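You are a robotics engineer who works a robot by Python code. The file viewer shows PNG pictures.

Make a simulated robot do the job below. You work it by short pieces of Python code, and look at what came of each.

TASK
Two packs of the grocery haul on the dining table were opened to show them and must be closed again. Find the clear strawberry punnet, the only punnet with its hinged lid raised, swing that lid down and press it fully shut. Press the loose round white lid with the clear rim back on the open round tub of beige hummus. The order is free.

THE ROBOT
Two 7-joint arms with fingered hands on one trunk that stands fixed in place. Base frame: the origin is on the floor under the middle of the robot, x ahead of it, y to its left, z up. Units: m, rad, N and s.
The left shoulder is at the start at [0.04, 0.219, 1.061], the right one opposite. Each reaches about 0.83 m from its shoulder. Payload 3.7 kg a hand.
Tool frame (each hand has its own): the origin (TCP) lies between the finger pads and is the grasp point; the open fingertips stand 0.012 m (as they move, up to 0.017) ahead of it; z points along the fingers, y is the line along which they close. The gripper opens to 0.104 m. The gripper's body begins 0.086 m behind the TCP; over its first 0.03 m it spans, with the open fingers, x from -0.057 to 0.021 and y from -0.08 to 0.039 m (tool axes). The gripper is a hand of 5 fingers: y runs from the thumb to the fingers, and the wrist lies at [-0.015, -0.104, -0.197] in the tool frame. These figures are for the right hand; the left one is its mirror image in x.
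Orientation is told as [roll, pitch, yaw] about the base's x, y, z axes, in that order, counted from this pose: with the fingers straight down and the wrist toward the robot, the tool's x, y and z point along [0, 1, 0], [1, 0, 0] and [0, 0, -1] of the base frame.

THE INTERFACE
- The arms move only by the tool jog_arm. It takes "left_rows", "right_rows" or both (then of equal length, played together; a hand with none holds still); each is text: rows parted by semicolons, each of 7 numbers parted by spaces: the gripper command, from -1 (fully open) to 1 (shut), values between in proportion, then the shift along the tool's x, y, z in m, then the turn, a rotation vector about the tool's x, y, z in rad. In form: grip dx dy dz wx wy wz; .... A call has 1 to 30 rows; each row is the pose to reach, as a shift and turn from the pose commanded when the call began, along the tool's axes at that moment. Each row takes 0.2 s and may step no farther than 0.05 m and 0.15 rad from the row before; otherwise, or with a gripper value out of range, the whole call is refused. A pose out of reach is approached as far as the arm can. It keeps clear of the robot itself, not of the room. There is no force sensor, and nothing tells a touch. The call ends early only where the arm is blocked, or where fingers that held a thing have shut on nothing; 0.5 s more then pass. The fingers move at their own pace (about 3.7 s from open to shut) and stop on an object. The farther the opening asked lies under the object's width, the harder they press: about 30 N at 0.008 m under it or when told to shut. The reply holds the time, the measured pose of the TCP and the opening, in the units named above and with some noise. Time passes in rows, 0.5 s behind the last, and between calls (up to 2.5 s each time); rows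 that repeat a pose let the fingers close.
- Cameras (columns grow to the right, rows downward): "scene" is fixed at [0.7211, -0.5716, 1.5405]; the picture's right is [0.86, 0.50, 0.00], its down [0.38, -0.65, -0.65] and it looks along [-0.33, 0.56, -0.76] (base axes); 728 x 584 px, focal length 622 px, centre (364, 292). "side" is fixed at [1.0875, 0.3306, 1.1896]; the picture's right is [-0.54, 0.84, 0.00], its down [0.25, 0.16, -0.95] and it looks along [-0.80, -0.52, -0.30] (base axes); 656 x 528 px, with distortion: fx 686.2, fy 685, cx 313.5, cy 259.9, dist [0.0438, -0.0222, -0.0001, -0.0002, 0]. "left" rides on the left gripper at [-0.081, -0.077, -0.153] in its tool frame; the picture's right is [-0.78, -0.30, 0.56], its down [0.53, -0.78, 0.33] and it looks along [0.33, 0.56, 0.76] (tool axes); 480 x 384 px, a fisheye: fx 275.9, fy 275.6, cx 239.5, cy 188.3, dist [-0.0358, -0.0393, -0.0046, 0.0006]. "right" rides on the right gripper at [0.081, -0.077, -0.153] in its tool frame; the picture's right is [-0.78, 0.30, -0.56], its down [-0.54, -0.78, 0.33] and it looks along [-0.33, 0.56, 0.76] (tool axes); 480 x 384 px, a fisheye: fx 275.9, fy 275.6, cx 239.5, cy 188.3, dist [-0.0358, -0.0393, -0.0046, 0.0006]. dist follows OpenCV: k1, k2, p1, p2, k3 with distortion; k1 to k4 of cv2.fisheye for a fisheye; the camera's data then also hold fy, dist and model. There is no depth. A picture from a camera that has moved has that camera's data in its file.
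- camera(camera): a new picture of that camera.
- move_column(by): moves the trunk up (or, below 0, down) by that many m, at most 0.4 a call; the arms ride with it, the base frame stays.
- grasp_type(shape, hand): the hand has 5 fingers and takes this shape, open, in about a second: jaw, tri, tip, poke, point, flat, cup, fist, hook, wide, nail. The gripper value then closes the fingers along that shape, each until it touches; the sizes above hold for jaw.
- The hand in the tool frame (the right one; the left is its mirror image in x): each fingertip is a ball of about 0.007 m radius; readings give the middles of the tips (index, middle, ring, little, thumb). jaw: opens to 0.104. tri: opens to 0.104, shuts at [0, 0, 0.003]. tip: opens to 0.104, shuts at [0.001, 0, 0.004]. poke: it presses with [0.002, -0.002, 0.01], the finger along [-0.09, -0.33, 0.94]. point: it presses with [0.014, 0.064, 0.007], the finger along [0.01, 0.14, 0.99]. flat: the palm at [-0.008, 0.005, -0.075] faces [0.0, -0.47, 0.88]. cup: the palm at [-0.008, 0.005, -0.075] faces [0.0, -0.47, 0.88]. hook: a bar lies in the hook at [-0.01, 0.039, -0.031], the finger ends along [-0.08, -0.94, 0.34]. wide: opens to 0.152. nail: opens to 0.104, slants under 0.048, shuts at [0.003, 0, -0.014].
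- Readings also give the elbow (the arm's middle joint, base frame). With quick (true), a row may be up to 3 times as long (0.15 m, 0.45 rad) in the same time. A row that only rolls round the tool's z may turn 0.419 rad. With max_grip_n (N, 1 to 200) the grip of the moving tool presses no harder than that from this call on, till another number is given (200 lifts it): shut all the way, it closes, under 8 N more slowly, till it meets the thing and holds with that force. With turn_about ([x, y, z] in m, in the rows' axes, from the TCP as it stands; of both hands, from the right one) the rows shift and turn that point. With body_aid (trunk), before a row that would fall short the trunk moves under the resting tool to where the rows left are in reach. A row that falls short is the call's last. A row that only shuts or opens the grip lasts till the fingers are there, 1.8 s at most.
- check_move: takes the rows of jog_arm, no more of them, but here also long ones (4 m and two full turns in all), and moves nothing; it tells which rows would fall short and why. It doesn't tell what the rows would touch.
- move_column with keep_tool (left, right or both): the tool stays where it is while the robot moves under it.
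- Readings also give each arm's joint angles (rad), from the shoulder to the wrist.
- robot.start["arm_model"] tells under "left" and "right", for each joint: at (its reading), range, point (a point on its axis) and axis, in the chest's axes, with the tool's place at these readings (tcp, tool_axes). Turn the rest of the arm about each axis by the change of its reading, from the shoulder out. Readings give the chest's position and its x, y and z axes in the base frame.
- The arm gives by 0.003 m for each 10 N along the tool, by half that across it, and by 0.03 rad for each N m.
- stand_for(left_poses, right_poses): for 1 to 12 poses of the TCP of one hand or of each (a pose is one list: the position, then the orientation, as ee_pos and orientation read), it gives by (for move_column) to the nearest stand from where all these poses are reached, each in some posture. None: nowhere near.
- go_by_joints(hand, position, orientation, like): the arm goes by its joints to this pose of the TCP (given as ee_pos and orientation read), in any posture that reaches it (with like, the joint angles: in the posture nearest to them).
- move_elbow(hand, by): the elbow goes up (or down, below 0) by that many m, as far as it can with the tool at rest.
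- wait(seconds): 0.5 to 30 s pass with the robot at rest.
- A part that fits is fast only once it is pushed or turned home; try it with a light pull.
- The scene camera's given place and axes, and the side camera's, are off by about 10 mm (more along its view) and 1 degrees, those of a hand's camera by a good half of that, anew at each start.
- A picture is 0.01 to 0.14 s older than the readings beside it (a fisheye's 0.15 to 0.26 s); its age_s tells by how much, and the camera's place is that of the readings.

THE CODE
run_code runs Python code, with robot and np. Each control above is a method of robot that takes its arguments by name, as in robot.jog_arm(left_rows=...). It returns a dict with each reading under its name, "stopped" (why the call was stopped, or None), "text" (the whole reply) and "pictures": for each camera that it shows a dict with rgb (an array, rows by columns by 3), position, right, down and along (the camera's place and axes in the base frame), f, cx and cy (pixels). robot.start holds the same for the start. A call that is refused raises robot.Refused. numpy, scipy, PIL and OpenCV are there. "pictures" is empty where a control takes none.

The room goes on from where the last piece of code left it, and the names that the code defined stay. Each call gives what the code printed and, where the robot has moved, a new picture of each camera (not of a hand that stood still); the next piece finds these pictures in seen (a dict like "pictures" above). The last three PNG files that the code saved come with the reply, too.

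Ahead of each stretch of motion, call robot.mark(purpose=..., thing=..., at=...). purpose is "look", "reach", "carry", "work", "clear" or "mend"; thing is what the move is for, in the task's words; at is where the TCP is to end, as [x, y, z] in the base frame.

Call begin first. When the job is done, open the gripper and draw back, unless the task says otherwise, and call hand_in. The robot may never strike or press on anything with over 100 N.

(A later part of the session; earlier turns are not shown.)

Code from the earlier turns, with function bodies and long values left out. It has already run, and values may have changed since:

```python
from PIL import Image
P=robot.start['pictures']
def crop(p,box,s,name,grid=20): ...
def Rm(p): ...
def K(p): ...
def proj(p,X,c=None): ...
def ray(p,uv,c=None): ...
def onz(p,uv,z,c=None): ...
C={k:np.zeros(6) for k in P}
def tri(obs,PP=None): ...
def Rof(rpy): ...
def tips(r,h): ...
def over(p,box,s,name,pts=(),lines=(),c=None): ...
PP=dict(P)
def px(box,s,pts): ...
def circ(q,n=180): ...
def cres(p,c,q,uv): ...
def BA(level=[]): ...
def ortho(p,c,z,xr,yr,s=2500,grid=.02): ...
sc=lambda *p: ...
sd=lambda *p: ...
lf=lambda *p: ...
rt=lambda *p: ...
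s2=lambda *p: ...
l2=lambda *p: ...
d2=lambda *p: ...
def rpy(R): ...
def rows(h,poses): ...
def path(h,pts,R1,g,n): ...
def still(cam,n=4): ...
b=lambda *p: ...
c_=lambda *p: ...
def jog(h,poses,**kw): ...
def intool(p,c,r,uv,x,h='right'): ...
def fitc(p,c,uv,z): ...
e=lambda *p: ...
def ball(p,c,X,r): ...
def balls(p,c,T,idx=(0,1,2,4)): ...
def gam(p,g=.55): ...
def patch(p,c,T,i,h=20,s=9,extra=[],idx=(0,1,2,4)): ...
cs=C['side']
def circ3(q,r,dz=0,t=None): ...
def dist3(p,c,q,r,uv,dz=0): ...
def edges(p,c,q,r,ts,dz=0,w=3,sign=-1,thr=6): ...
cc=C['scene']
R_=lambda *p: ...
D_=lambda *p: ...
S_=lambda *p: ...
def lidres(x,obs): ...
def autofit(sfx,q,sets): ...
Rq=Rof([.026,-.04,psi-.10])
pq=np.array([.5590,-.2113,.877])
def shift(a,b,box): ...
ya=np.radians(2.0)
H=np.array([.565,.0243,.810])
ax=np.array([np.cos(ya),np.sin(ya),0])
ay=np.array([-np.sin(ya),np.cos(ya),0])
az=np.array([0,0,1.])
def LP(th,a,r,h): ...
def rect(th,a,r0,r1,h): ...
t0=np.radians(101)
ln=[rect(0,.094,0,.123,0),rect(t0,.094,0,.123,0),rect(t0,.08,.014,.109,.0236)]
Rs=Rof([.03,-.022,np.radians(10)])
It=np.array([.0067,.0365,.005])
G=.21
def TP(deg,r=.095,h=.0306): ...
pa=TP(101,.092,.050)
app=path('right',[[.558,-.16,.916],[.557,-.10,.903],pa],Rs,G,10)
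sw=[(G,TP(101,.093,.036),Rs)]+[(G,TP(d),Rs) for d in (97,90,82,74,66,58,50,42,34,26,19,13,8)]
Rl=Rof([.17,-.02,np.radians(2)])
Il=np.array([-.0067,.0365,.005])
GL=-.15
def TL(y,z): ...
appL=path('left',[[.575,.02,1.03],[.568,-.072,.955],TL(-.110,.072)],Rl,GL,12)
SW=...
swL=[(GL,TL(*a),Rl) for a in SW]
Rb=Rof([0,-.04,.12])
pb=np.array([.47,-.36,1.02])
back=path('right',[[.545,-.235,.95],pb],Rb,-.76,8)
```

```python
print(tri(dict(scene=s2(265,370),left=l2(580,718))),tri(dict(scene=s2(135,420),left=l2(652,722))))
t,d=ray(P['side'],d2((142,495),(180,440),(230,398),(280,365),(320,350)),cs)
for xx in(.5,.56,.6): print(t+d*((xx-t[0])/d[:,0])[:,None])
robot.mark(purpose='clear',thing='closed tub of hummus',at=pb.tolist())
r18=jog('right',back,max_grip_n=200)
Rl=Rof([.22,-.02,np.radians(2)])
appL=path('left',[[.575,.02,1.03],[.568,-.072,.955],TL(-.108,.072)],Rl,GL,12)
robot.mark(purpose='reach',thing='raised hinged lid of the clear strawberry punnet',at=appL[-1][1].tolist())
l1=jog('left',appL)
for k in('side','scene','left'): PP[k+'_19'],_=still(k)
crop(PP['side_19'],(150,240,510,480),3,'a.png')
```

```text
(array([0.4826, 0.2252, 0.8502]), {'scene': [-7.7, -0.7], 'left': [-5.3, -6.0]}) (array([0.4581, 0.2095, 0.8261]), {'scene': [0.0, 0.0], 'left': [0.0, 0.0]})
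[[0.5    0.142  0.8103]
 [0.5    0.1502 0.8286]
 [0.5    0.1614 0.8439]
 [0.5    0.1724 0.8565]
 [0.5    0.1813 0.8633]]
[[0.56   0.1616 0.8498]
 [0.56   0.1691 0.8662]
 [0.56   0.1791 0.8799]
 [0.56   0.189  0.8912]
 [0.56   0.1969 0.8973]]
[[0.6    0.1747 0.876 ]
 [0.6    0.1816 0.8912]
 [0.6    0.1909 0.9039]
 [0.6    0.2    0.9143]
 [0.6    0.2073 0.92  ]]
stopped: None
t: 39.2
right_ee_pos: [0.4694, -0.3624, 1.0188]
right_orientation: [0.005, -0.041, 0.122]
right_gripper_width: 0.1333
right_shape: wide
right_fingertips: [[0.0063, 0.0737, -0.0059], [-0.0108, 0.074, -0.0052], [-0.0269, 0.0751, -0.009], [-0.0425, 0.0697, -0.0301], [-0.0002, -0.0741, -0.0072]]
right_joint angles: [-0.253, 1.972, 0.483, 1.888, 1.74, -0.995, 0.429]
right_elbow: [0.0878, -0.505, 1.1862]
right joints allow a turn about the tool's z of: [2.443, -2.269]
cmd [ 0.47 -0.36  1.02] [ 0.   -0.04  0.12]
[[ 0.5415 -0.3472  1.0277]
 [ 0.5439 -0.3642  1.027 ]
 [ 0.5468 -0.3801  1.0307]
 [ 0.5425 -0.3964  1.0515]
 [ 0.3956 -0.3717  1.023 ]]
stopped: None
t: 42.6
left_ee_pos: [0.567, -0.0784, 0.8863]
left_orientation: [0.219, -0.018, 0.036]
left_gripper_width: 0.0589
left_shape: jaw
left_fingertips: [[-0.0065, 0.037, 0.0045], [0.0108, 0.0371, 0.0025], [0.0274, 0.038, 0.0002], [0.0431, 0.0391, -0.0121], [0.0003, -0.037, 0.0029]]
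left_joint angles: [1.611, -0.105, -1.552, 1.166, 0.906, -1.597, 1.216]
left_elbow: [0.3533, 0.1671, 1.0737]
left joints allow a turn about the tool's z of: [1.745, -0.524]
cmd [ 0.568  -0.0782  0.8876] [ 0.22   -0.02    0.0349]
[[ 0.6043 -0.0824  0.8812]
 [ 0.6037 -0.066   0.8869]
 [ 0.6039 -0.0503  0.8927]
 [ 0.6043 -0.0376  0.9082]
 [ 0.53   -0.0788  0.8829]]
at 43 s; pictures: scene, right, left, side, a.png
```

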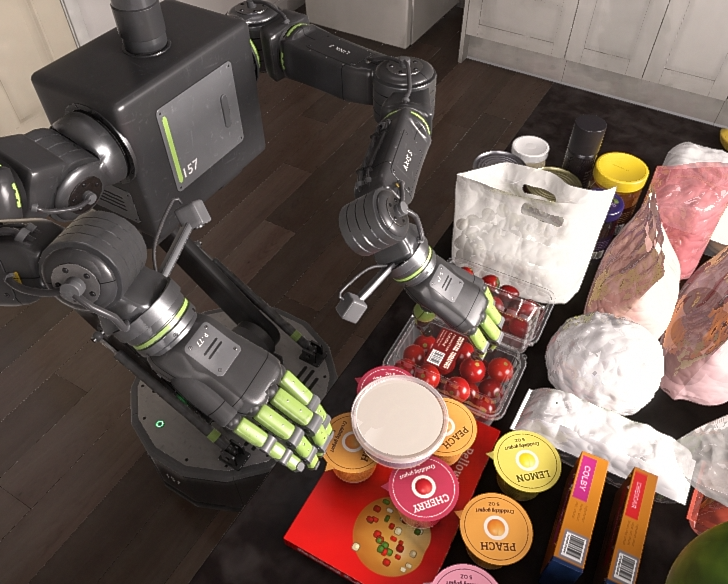

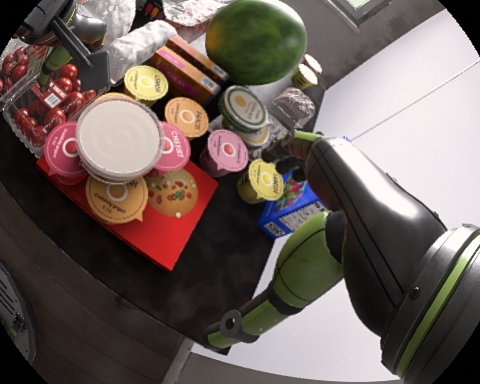

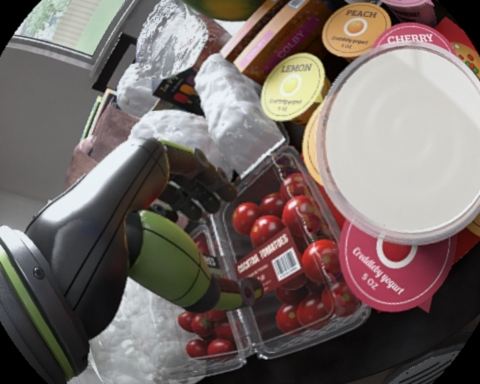

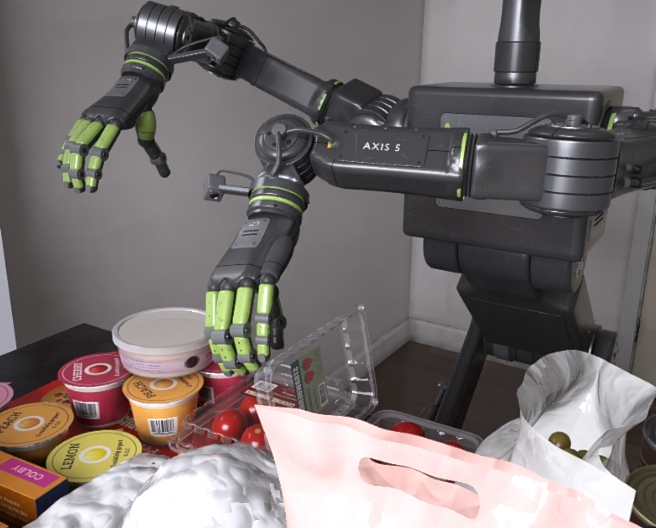

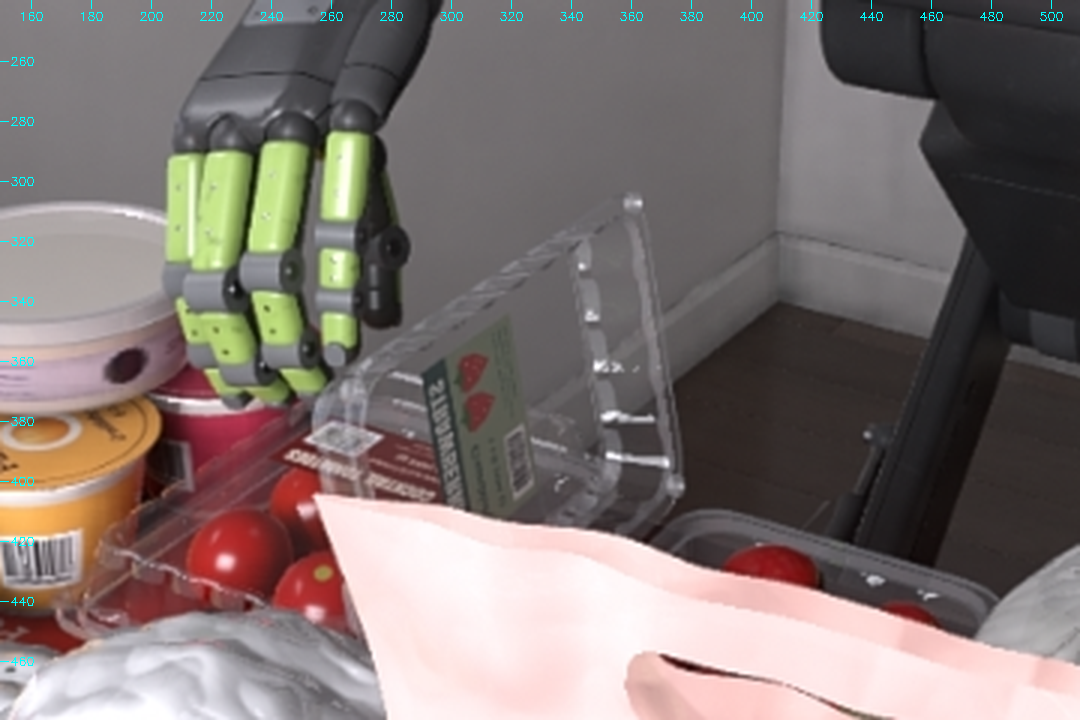

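```python
SW=[(-.097,.072),(-.080,.073),(-.059,.076),(-.036,.078),(-.012,.078),(.012,.075),(.034,.070),(.053,.063),(.069,.055),(.081,.047),(.088,.040)]
robot.mark(purpose='work',thing='hinged lid of the clear strawberry punnet',at=TL(.091,.030).tolist())
l2=jog('left',[(GL,TL(*a),Rl) for a in SW])
for k in('side','scene','left'): PP[k+'_20'],_=still(k)
crop(PP['side_20'],(330,330,560,480),5,'a.png')
crop(PP['scene_20'],(395,210,575,370),6,'b.png')
crop(PP['left_20'],(150,110,400,384),4,'c.png')
```

```text
stopped: None
t: 45.3
left_ee_pos: [0.5601, 0.12, 0.856]
left_orientation: [0.219, -0.016, 0.036]
left_gripper_width: 0.0594
left_shape: jaw
left_fingertips: [[-0.0065, 0.037, 0.0045], [0.0108, 0.0371, 0.0025], [0.0274, 0.038, 0.0002], [0.0414, 0.0392, -0.012], [-0.0002, -0.0384, 0.0031]]
left_joint angles: [1.553, 0.506, -1.581, 1.705, 0.862, -1.518, 1.189]
left_elbow: [0.3297, 0.3555, 1.0579]
left joints allow a turn about the tool's z of: [2.443, -1.92]
cmd [0.5611 0.1177 0.8556] [ 0.22   -0.02    0.0349]
[[0.5974 0.116  0.8508]
 [0.5968 0.1324 0.8565]
 [0.597  0.1481 0.8624]
 [0.5976 0.1592 0.8773]
 [0.5218 0.1191 0.8523]]
at 45 s; pictures: scene, left, side, a.png, b.png, c.png
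```

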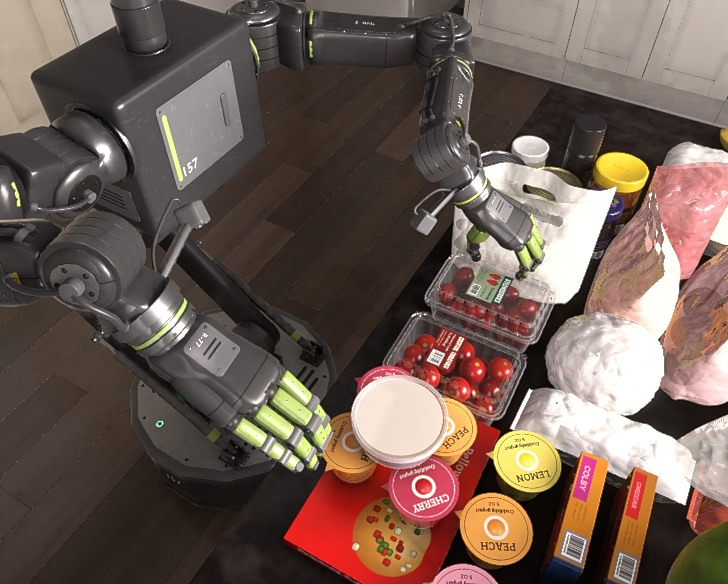

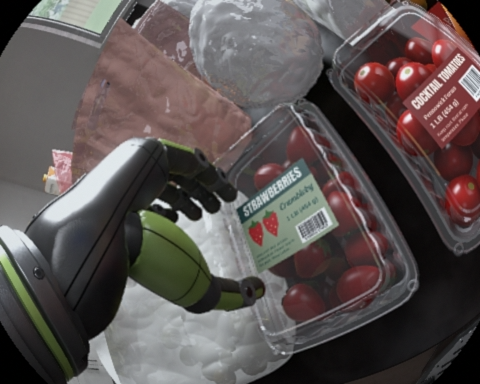

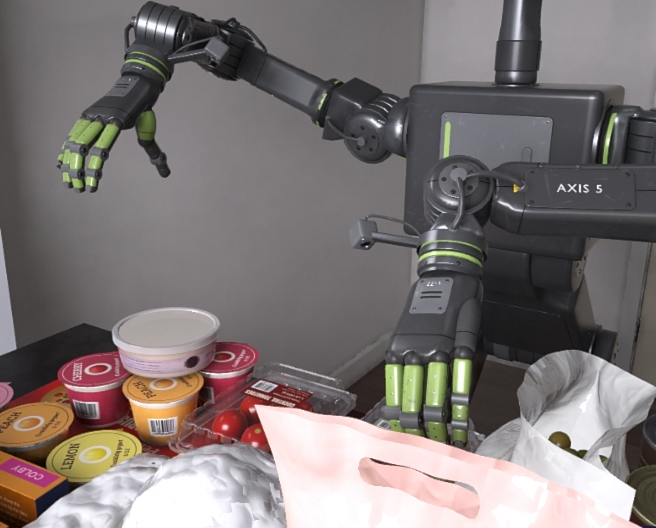

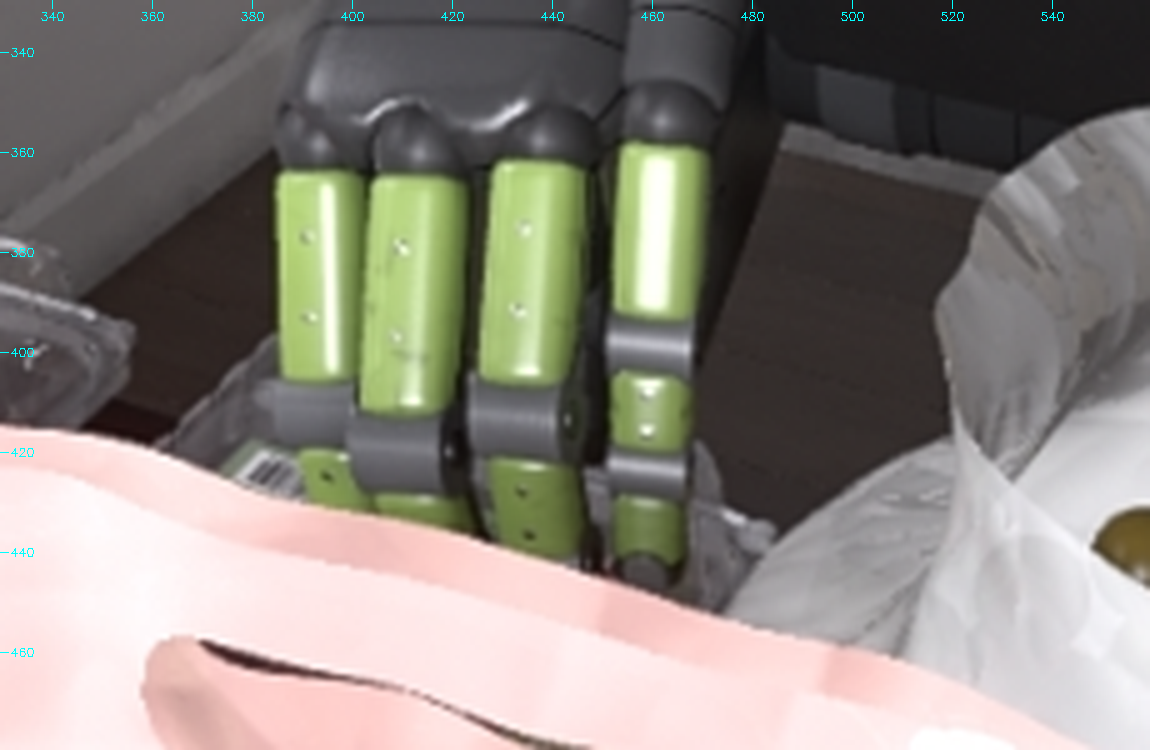

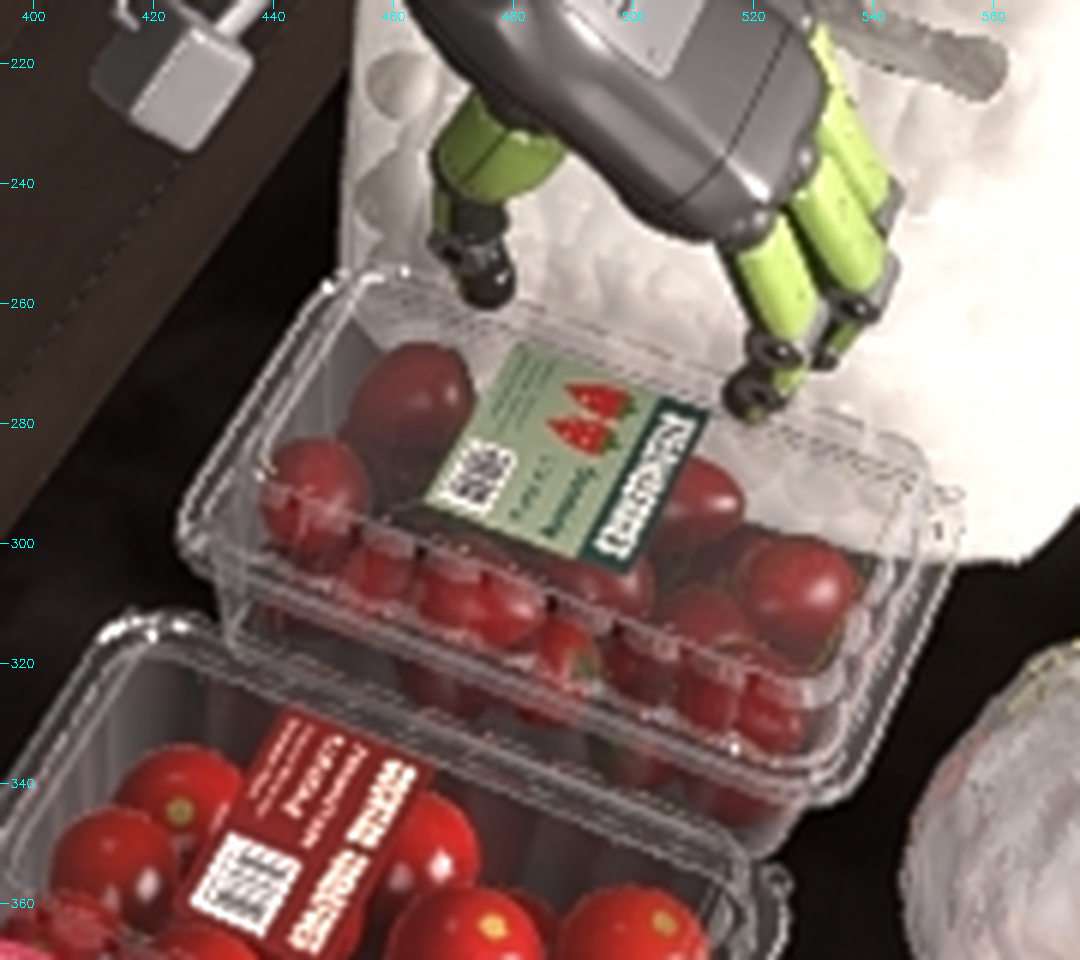

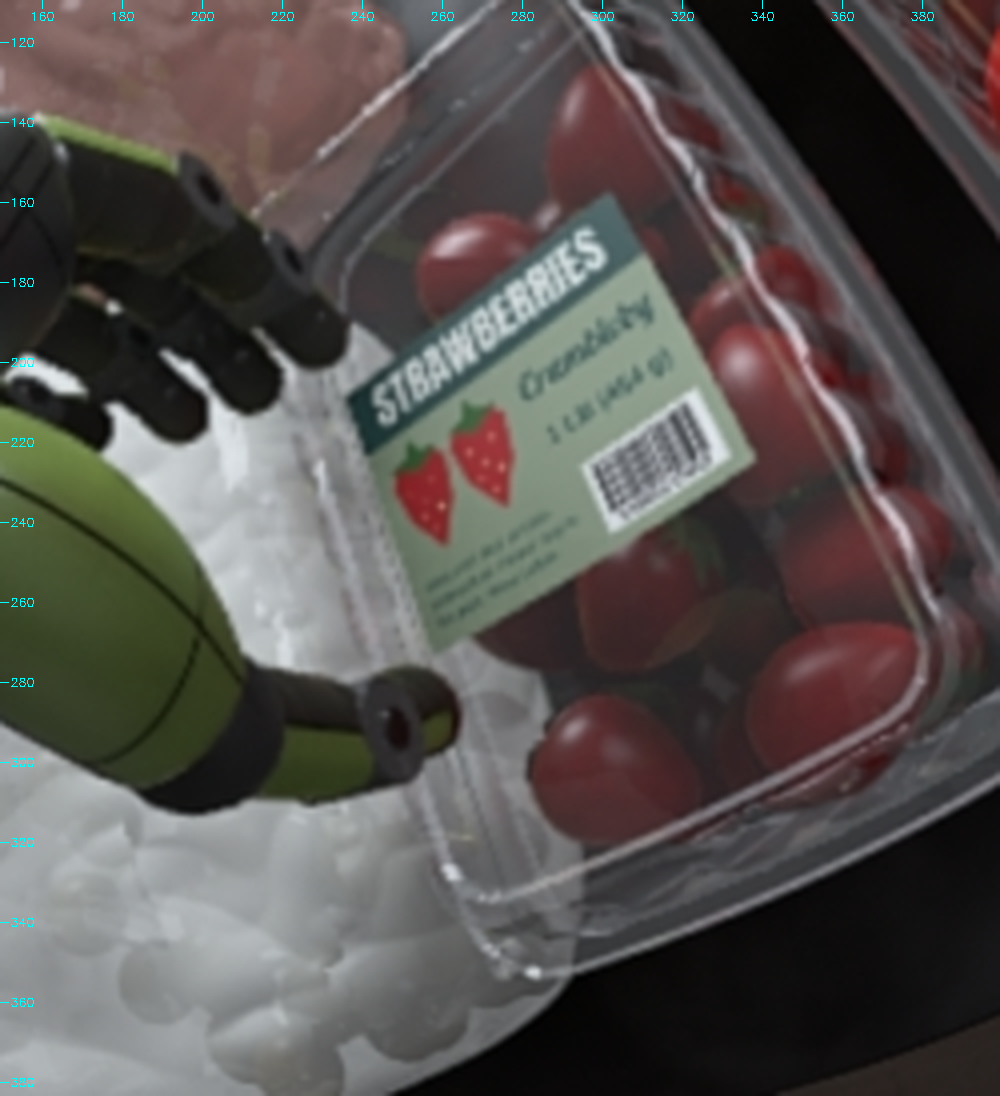

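```python
SL=px((395,210),6,[(518,342),(711,410),(630,574),(423,502)]); LL=px((150,110),4,[(438,656),(343,396),(609,192),(758,459)])
X20=np.array([tri({'scene_20':a,'left_20':b_},PP)[0] for a,b_ in zip(SL,LL)]); print(X20)
d=(X20[0]+X20[1]-X20[2]-X20[3])/2; print('angle',np.degrees(np.arctan2(d[2],d@ay)))
robot.mark(purpose='work',thing='hinged lid of the clear strawberry punnet',at=TL(.088,.021).tolist())
l3=jog('left',[(GL,TL(y,z),Rl) for y,z in [(.089,.035),(.0895,.031),(.089,.027),(.0885,.024),(.088,.021)]])
for k in('side','scene','left'): PP[k+'_21'],_=still(k)
crop(PP['side_21'],(330,330,560,480),5,'a.png')
crop(PP['scene_21'],(395,210,575,370),6,'b.png')
crop(PP['left_21'],(180,80,440,384),4,'c.png')
```

```text
[[0.5332 0.1192 0.8413]
 [0.5878 0.1202 0.8437]
 [0.5903 0.0577 0.8381]
 [0.5346 0.0548 0.8375]]
angle 4.263391566478499
stopped: None
t: 46.7
left_ee_pos: [0.5608, 0.1187, 0.85]
left_orientation: [0.212, -0.025, 0.038]
left_gripper_width: 0.0606
left_shape: jaw
left_fingertips: [[-0.0047, 0.0374, 0.0043], [0.0108, 0.0371, 0.0025], [0.0274, 0.038, 0.0002], [0.0414, 0.0392, -0.012], [0.0018, -0.0381, 0.0029]]
left_joint angles: [1.534, 0.499, -1.581, 1.696, 0.836, -1.504, 1.199]
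left_elbow: [0.3313, 0.3539, 1.052]
left joints allow a turn about the tool's z of: [2.443, -2.094]
cmd [0.5611 0.1177 0.8366] [ 0.22   -0.02    0.0349]
[[0.5984 0.1164 0.8457]
 [0.5974 0.1312 0.8508]
 [0.5976 0.1469 0.8565]
 [0.598  0.1581 0.8714]
 [0.5227 0.1196 0.8466]]
at 47 s; pictures: scene, left, side, a.png, b.png, c.png
```

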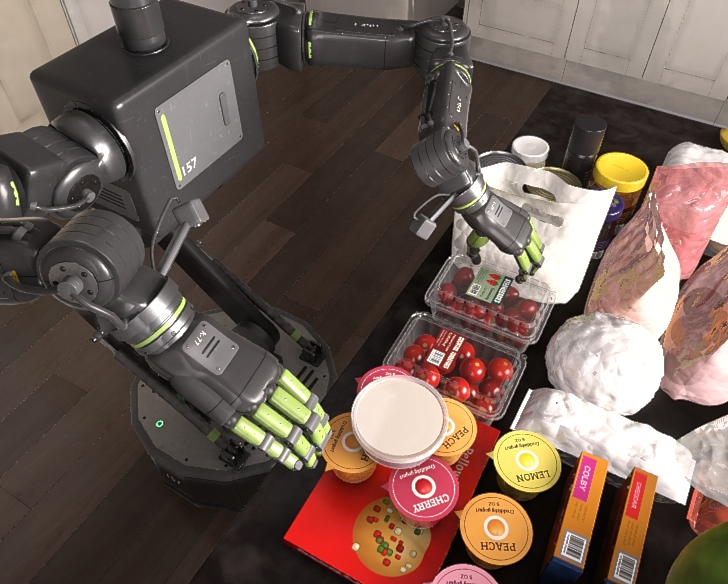

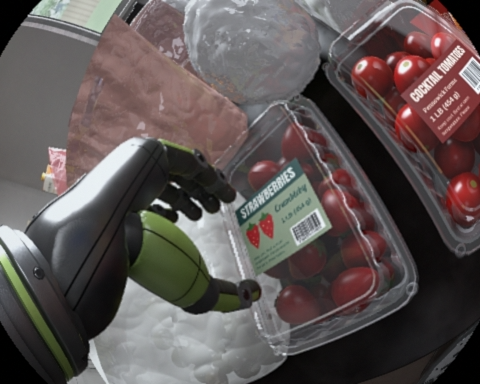

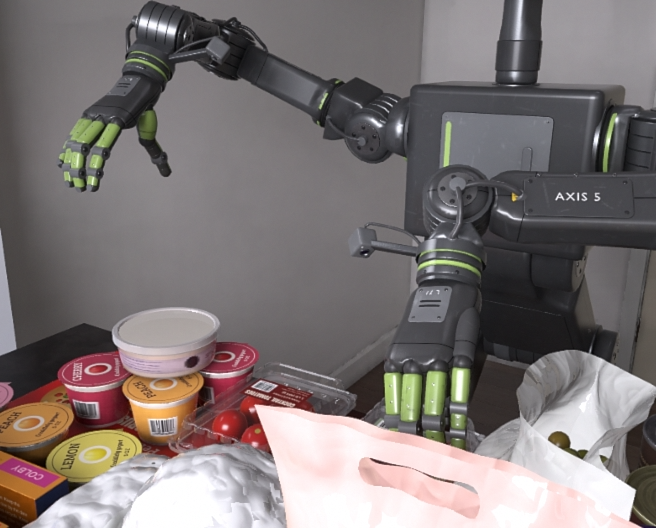

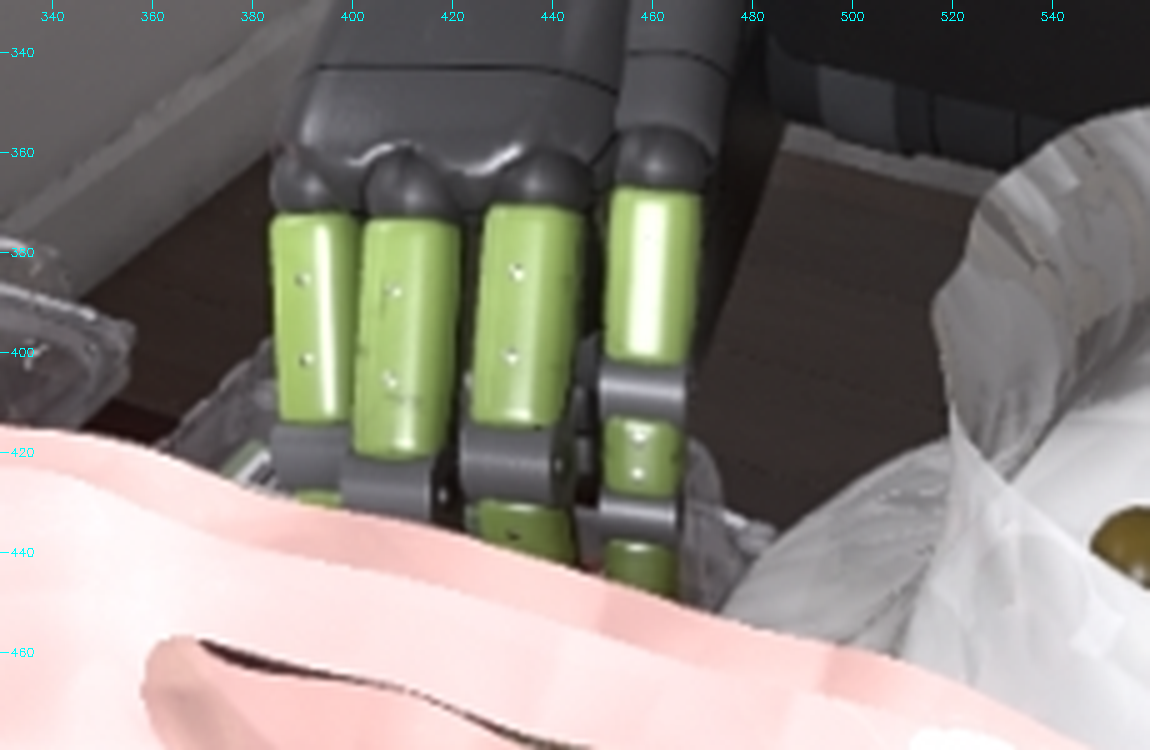

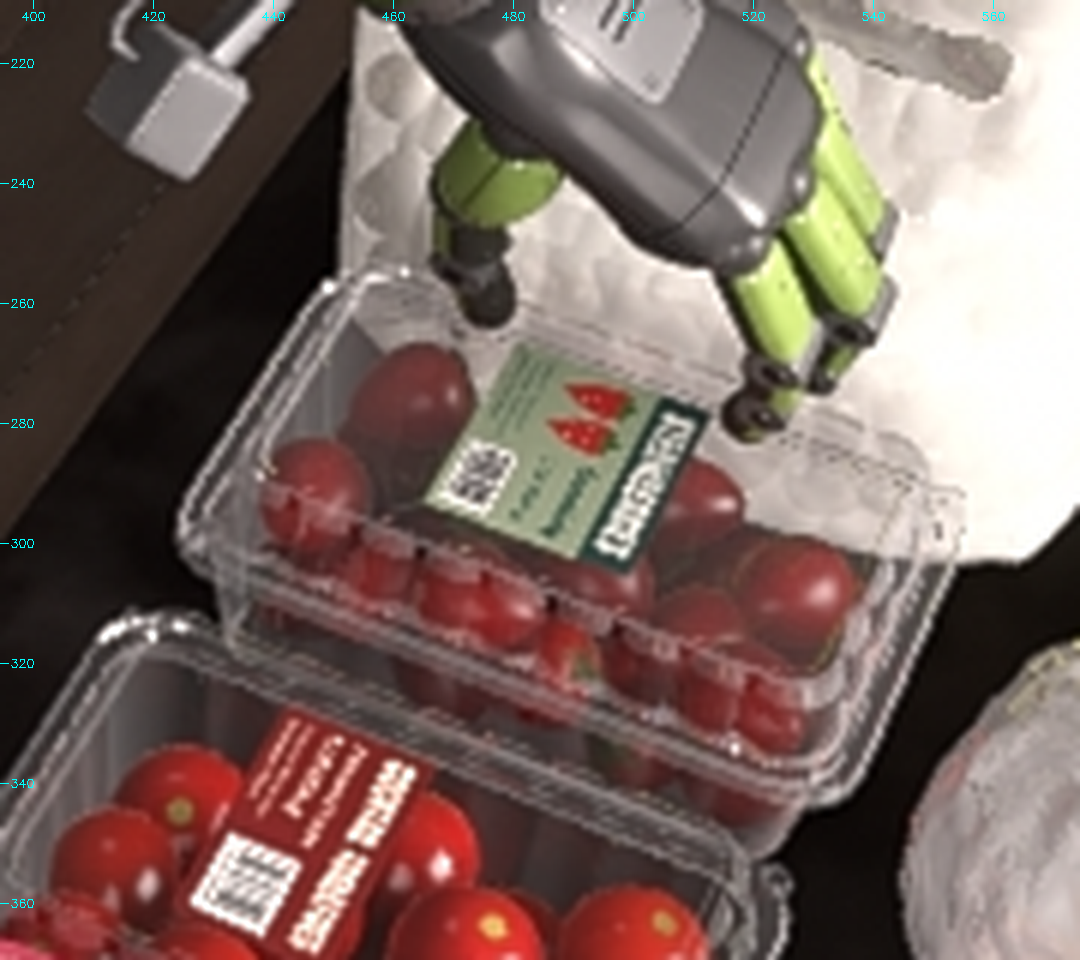

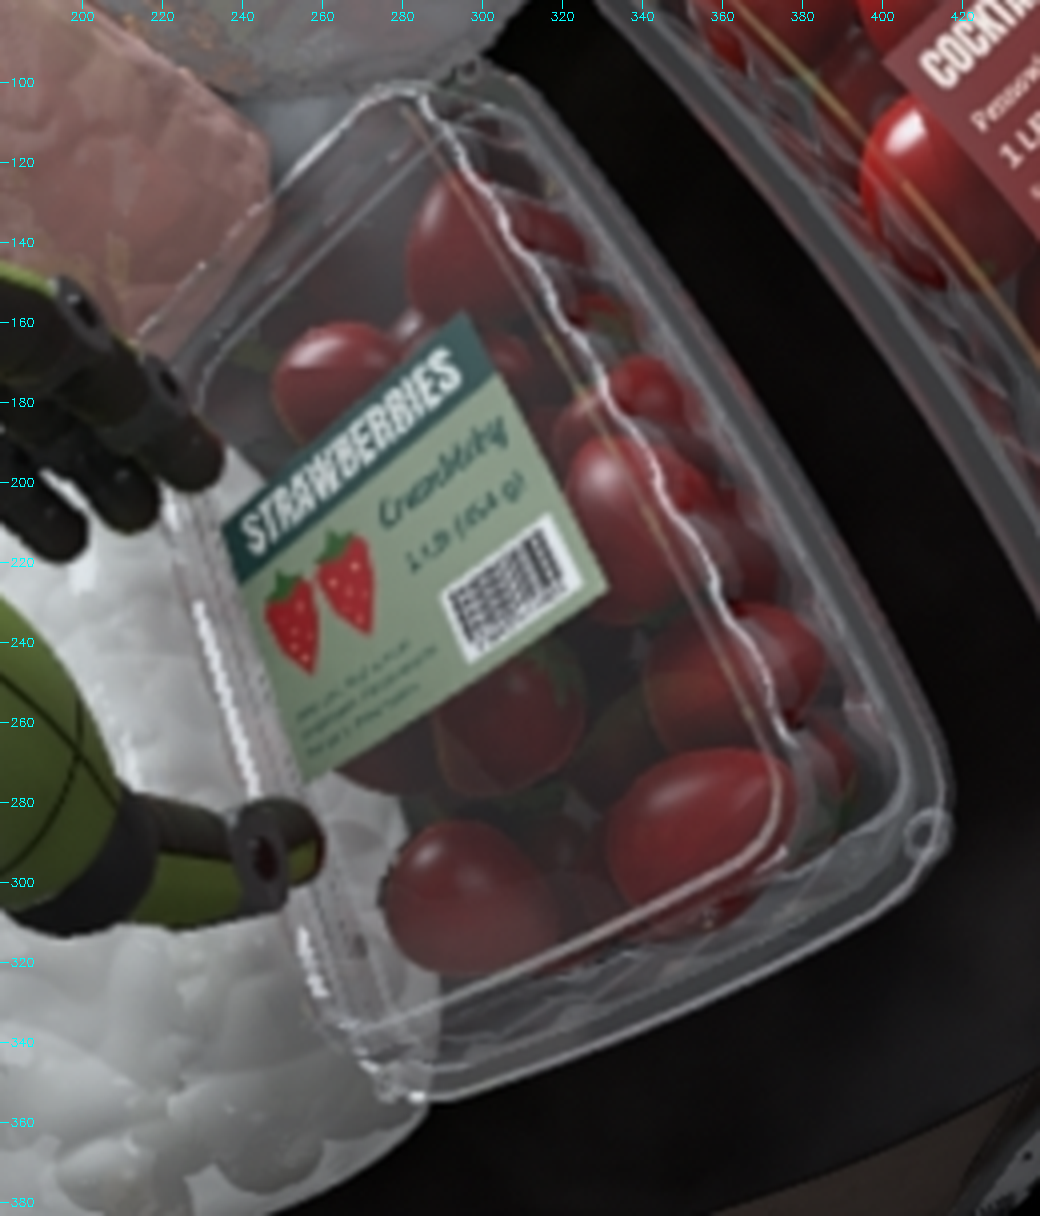

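```python
for k in('side','scene','left'): PP[k+'_22'],_=still(k,10)
for n,(cam,box) in dict(label=('scene',(470,274,502,298)),slot=('scene',(535,205,568,230)),bump=('scene',(454,215,470,232)),berry=('scene',(518,298,540,320)),bagside=('side',(510,360,545,410))).items():
    print(n,[ (k,shift(PP[cam+'_20'],PP[k],box)) for k in (cam+'_18',cam+'_22')])
crop(PP['left_22'],(235,270,425,375),7,'a.png')
A=[over(PP[k],(440,405,510,460),9,'/tmp/t.png') for k in('side_19','side_22')]
B=[over(PP[k],(505,270,575,350),9,'/tmp/t.png') for k in('scene_18','scene_22')]
Image.fromarray(np.vstack([np.hstack(A),np.hstack(B)])).save('b.png')
B=[over(PP[k],(415,245,485,325),9,'/tmp/t.png') for k in('scene_18','scene_22')]
Image.fromarray(np.hstack(B)).save('c.png')
Image.open('a.png').save('a.png');Image.open('b.png').save('b.png');Image.open('c.png').save('c.png')
```

```text
label [('scene_18', (array([-7.5 ,  8.75]), 0.161)), ('scene_22', (array([0., 0.]), 0.989))]
slot [('scene_18', (array([0.125, 0.   ]), 0.985)), ('scene_22', (array([0.125, 0.125]), 0.981))]
bump [('scene_18', (array([0.25, 0.25]), 0.492)), ('scene_22', (array([-0.5  ,  4.375]), 0.767))]
berry [('scene_18', (array([-5.375, -2.875]), 0.505)), ('scene_22', (array([-0.125,  0.125]), 0.993))]
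bagside [('side_18', (array([0., 0.]), 0.997)), ('side_22', (array([-0.5  , -0.125]), 0.996))]
at 47 s; pictures: a.png, b.png, c.png
```

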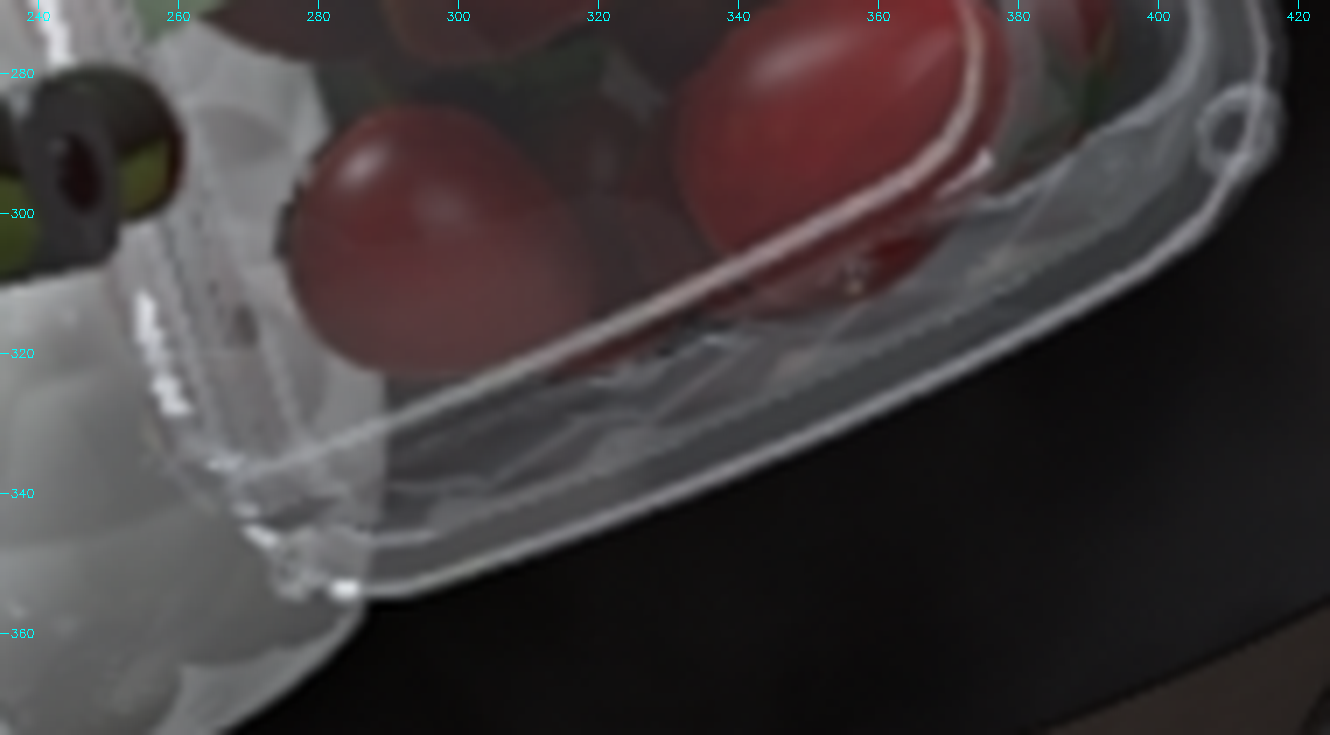

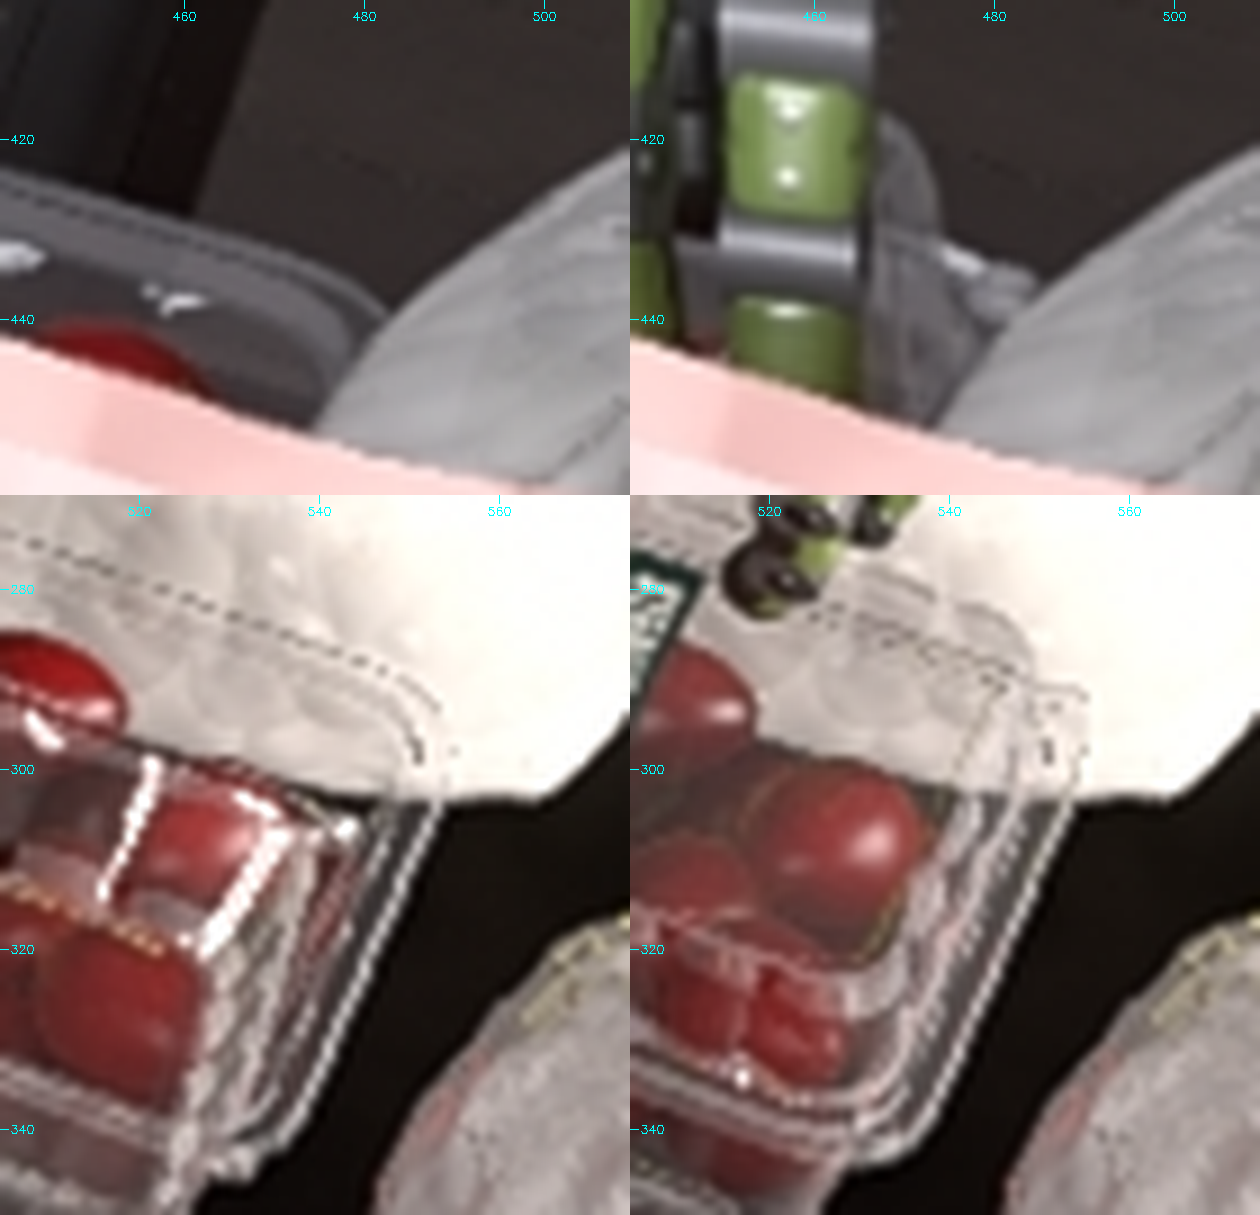

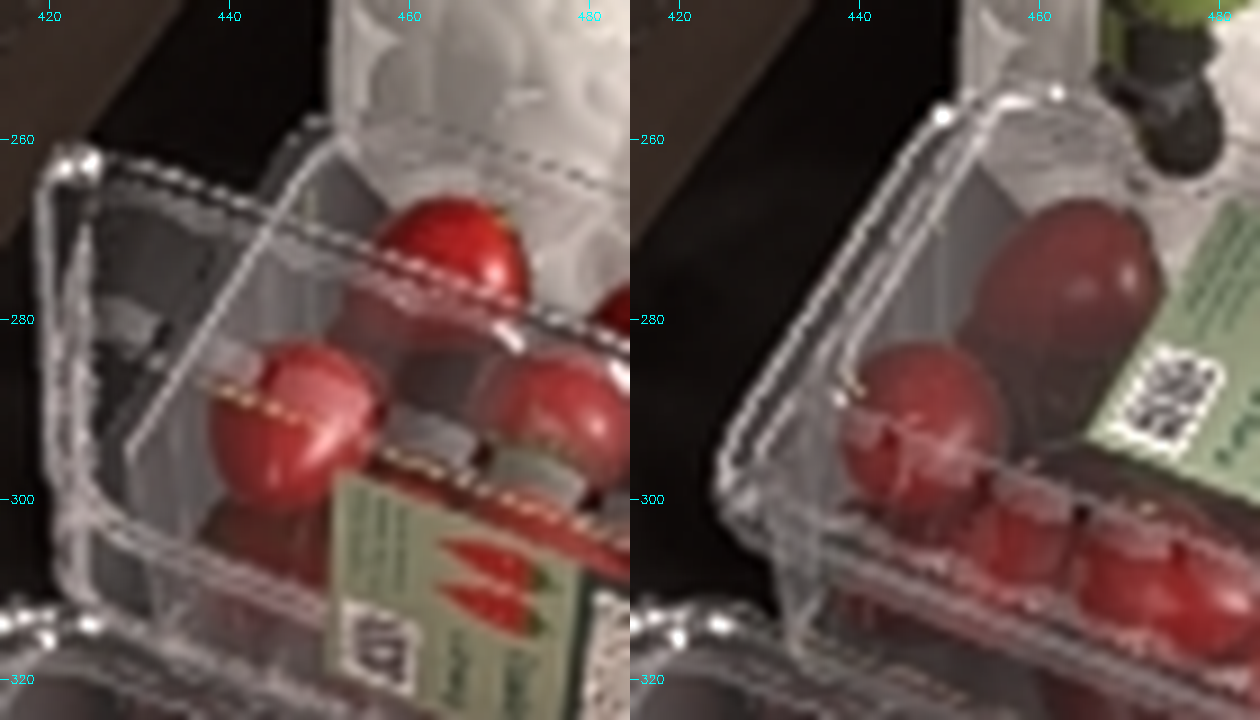

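```python
pl=np.array([.553,.108,.925])
robot.mark(purpose='clear',thing='closed strawberry punnet',at=pl.tolist())
l4=jog('left',[(GL,TL(.088,.029),Rl),(GL,TL(.088,.040),Rl),(GL,TL(.087,.056),Rl),(-1,[.558,.114,.895],Rl),(-1,[.555,.110,.914],Rl),(-1,pl,Rl)])
for k in('side','scene','left'): PP[k+'_23'],_=still(k,10)
print('label shift',shift(PP['scene_22'],PP['scene_23'],(470,274,502,298)),shift(PP['scene_20'],PP['scene_23'],(470,274,502,298)),'bag',shift(PP['side_18'],PP['side_23'],(510,360,545,410)))
A=[over(gam(PP[k],.75),(345,380,500,455),8,'/tmp/t.png') for k in('side_19','side_23')]
Image.fromarray(np.vstack(A)).save('a.png')
crop(PP['scene_23'],(370,230,570,430),5,'b.png')
crop(gam(PP['left_23'],.75),(220,80,480,370),4,'c.png')
```

```text
stopped: None
t: 48.4
left_ee_pos: [0.5511, 0.1093, 0.9262]
left_orientation: [0.217, -0.017, 0.036]
left_gripper_width: 0.1015
left_shape: jaw
left_fingertips: [[-0.006, 0.059, 0.003], [0.0106, 0.0588, 0.0041], [0.0281, 0.06, 0.0001], [0.0429, 0.0567, -0.0196], [0.0008, -0.0589, 0.0017]]
left_joint angles: [1.663, 0.48, -1.501, 1.712, 0.972, -1.63, 1.145]
left_elbow: [0.3282, 0.3463, 1.0916]
left joints allow a turn about the tool's z of: [2.443, -1.92]
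cmd [0.553 0.108 0.925] [ 0.22   -0.02    0.0349]
[[0.6103 0.1062 0.923 ]
 [0.6095 0.1226 0.9255]
 [0.61   0.1389 0.9332]
 [0.6059 0.149  0.9555]
 [0.4922 0.1083 0.9237]]
label shift (array([0., 0.]), 0.974) (array([0., 0.]), 0.97) bag (array([-0.5 , -0.25]), 0.997)
at 48 s; pictures: scene, left, side, a.png, b.png, c.png
```

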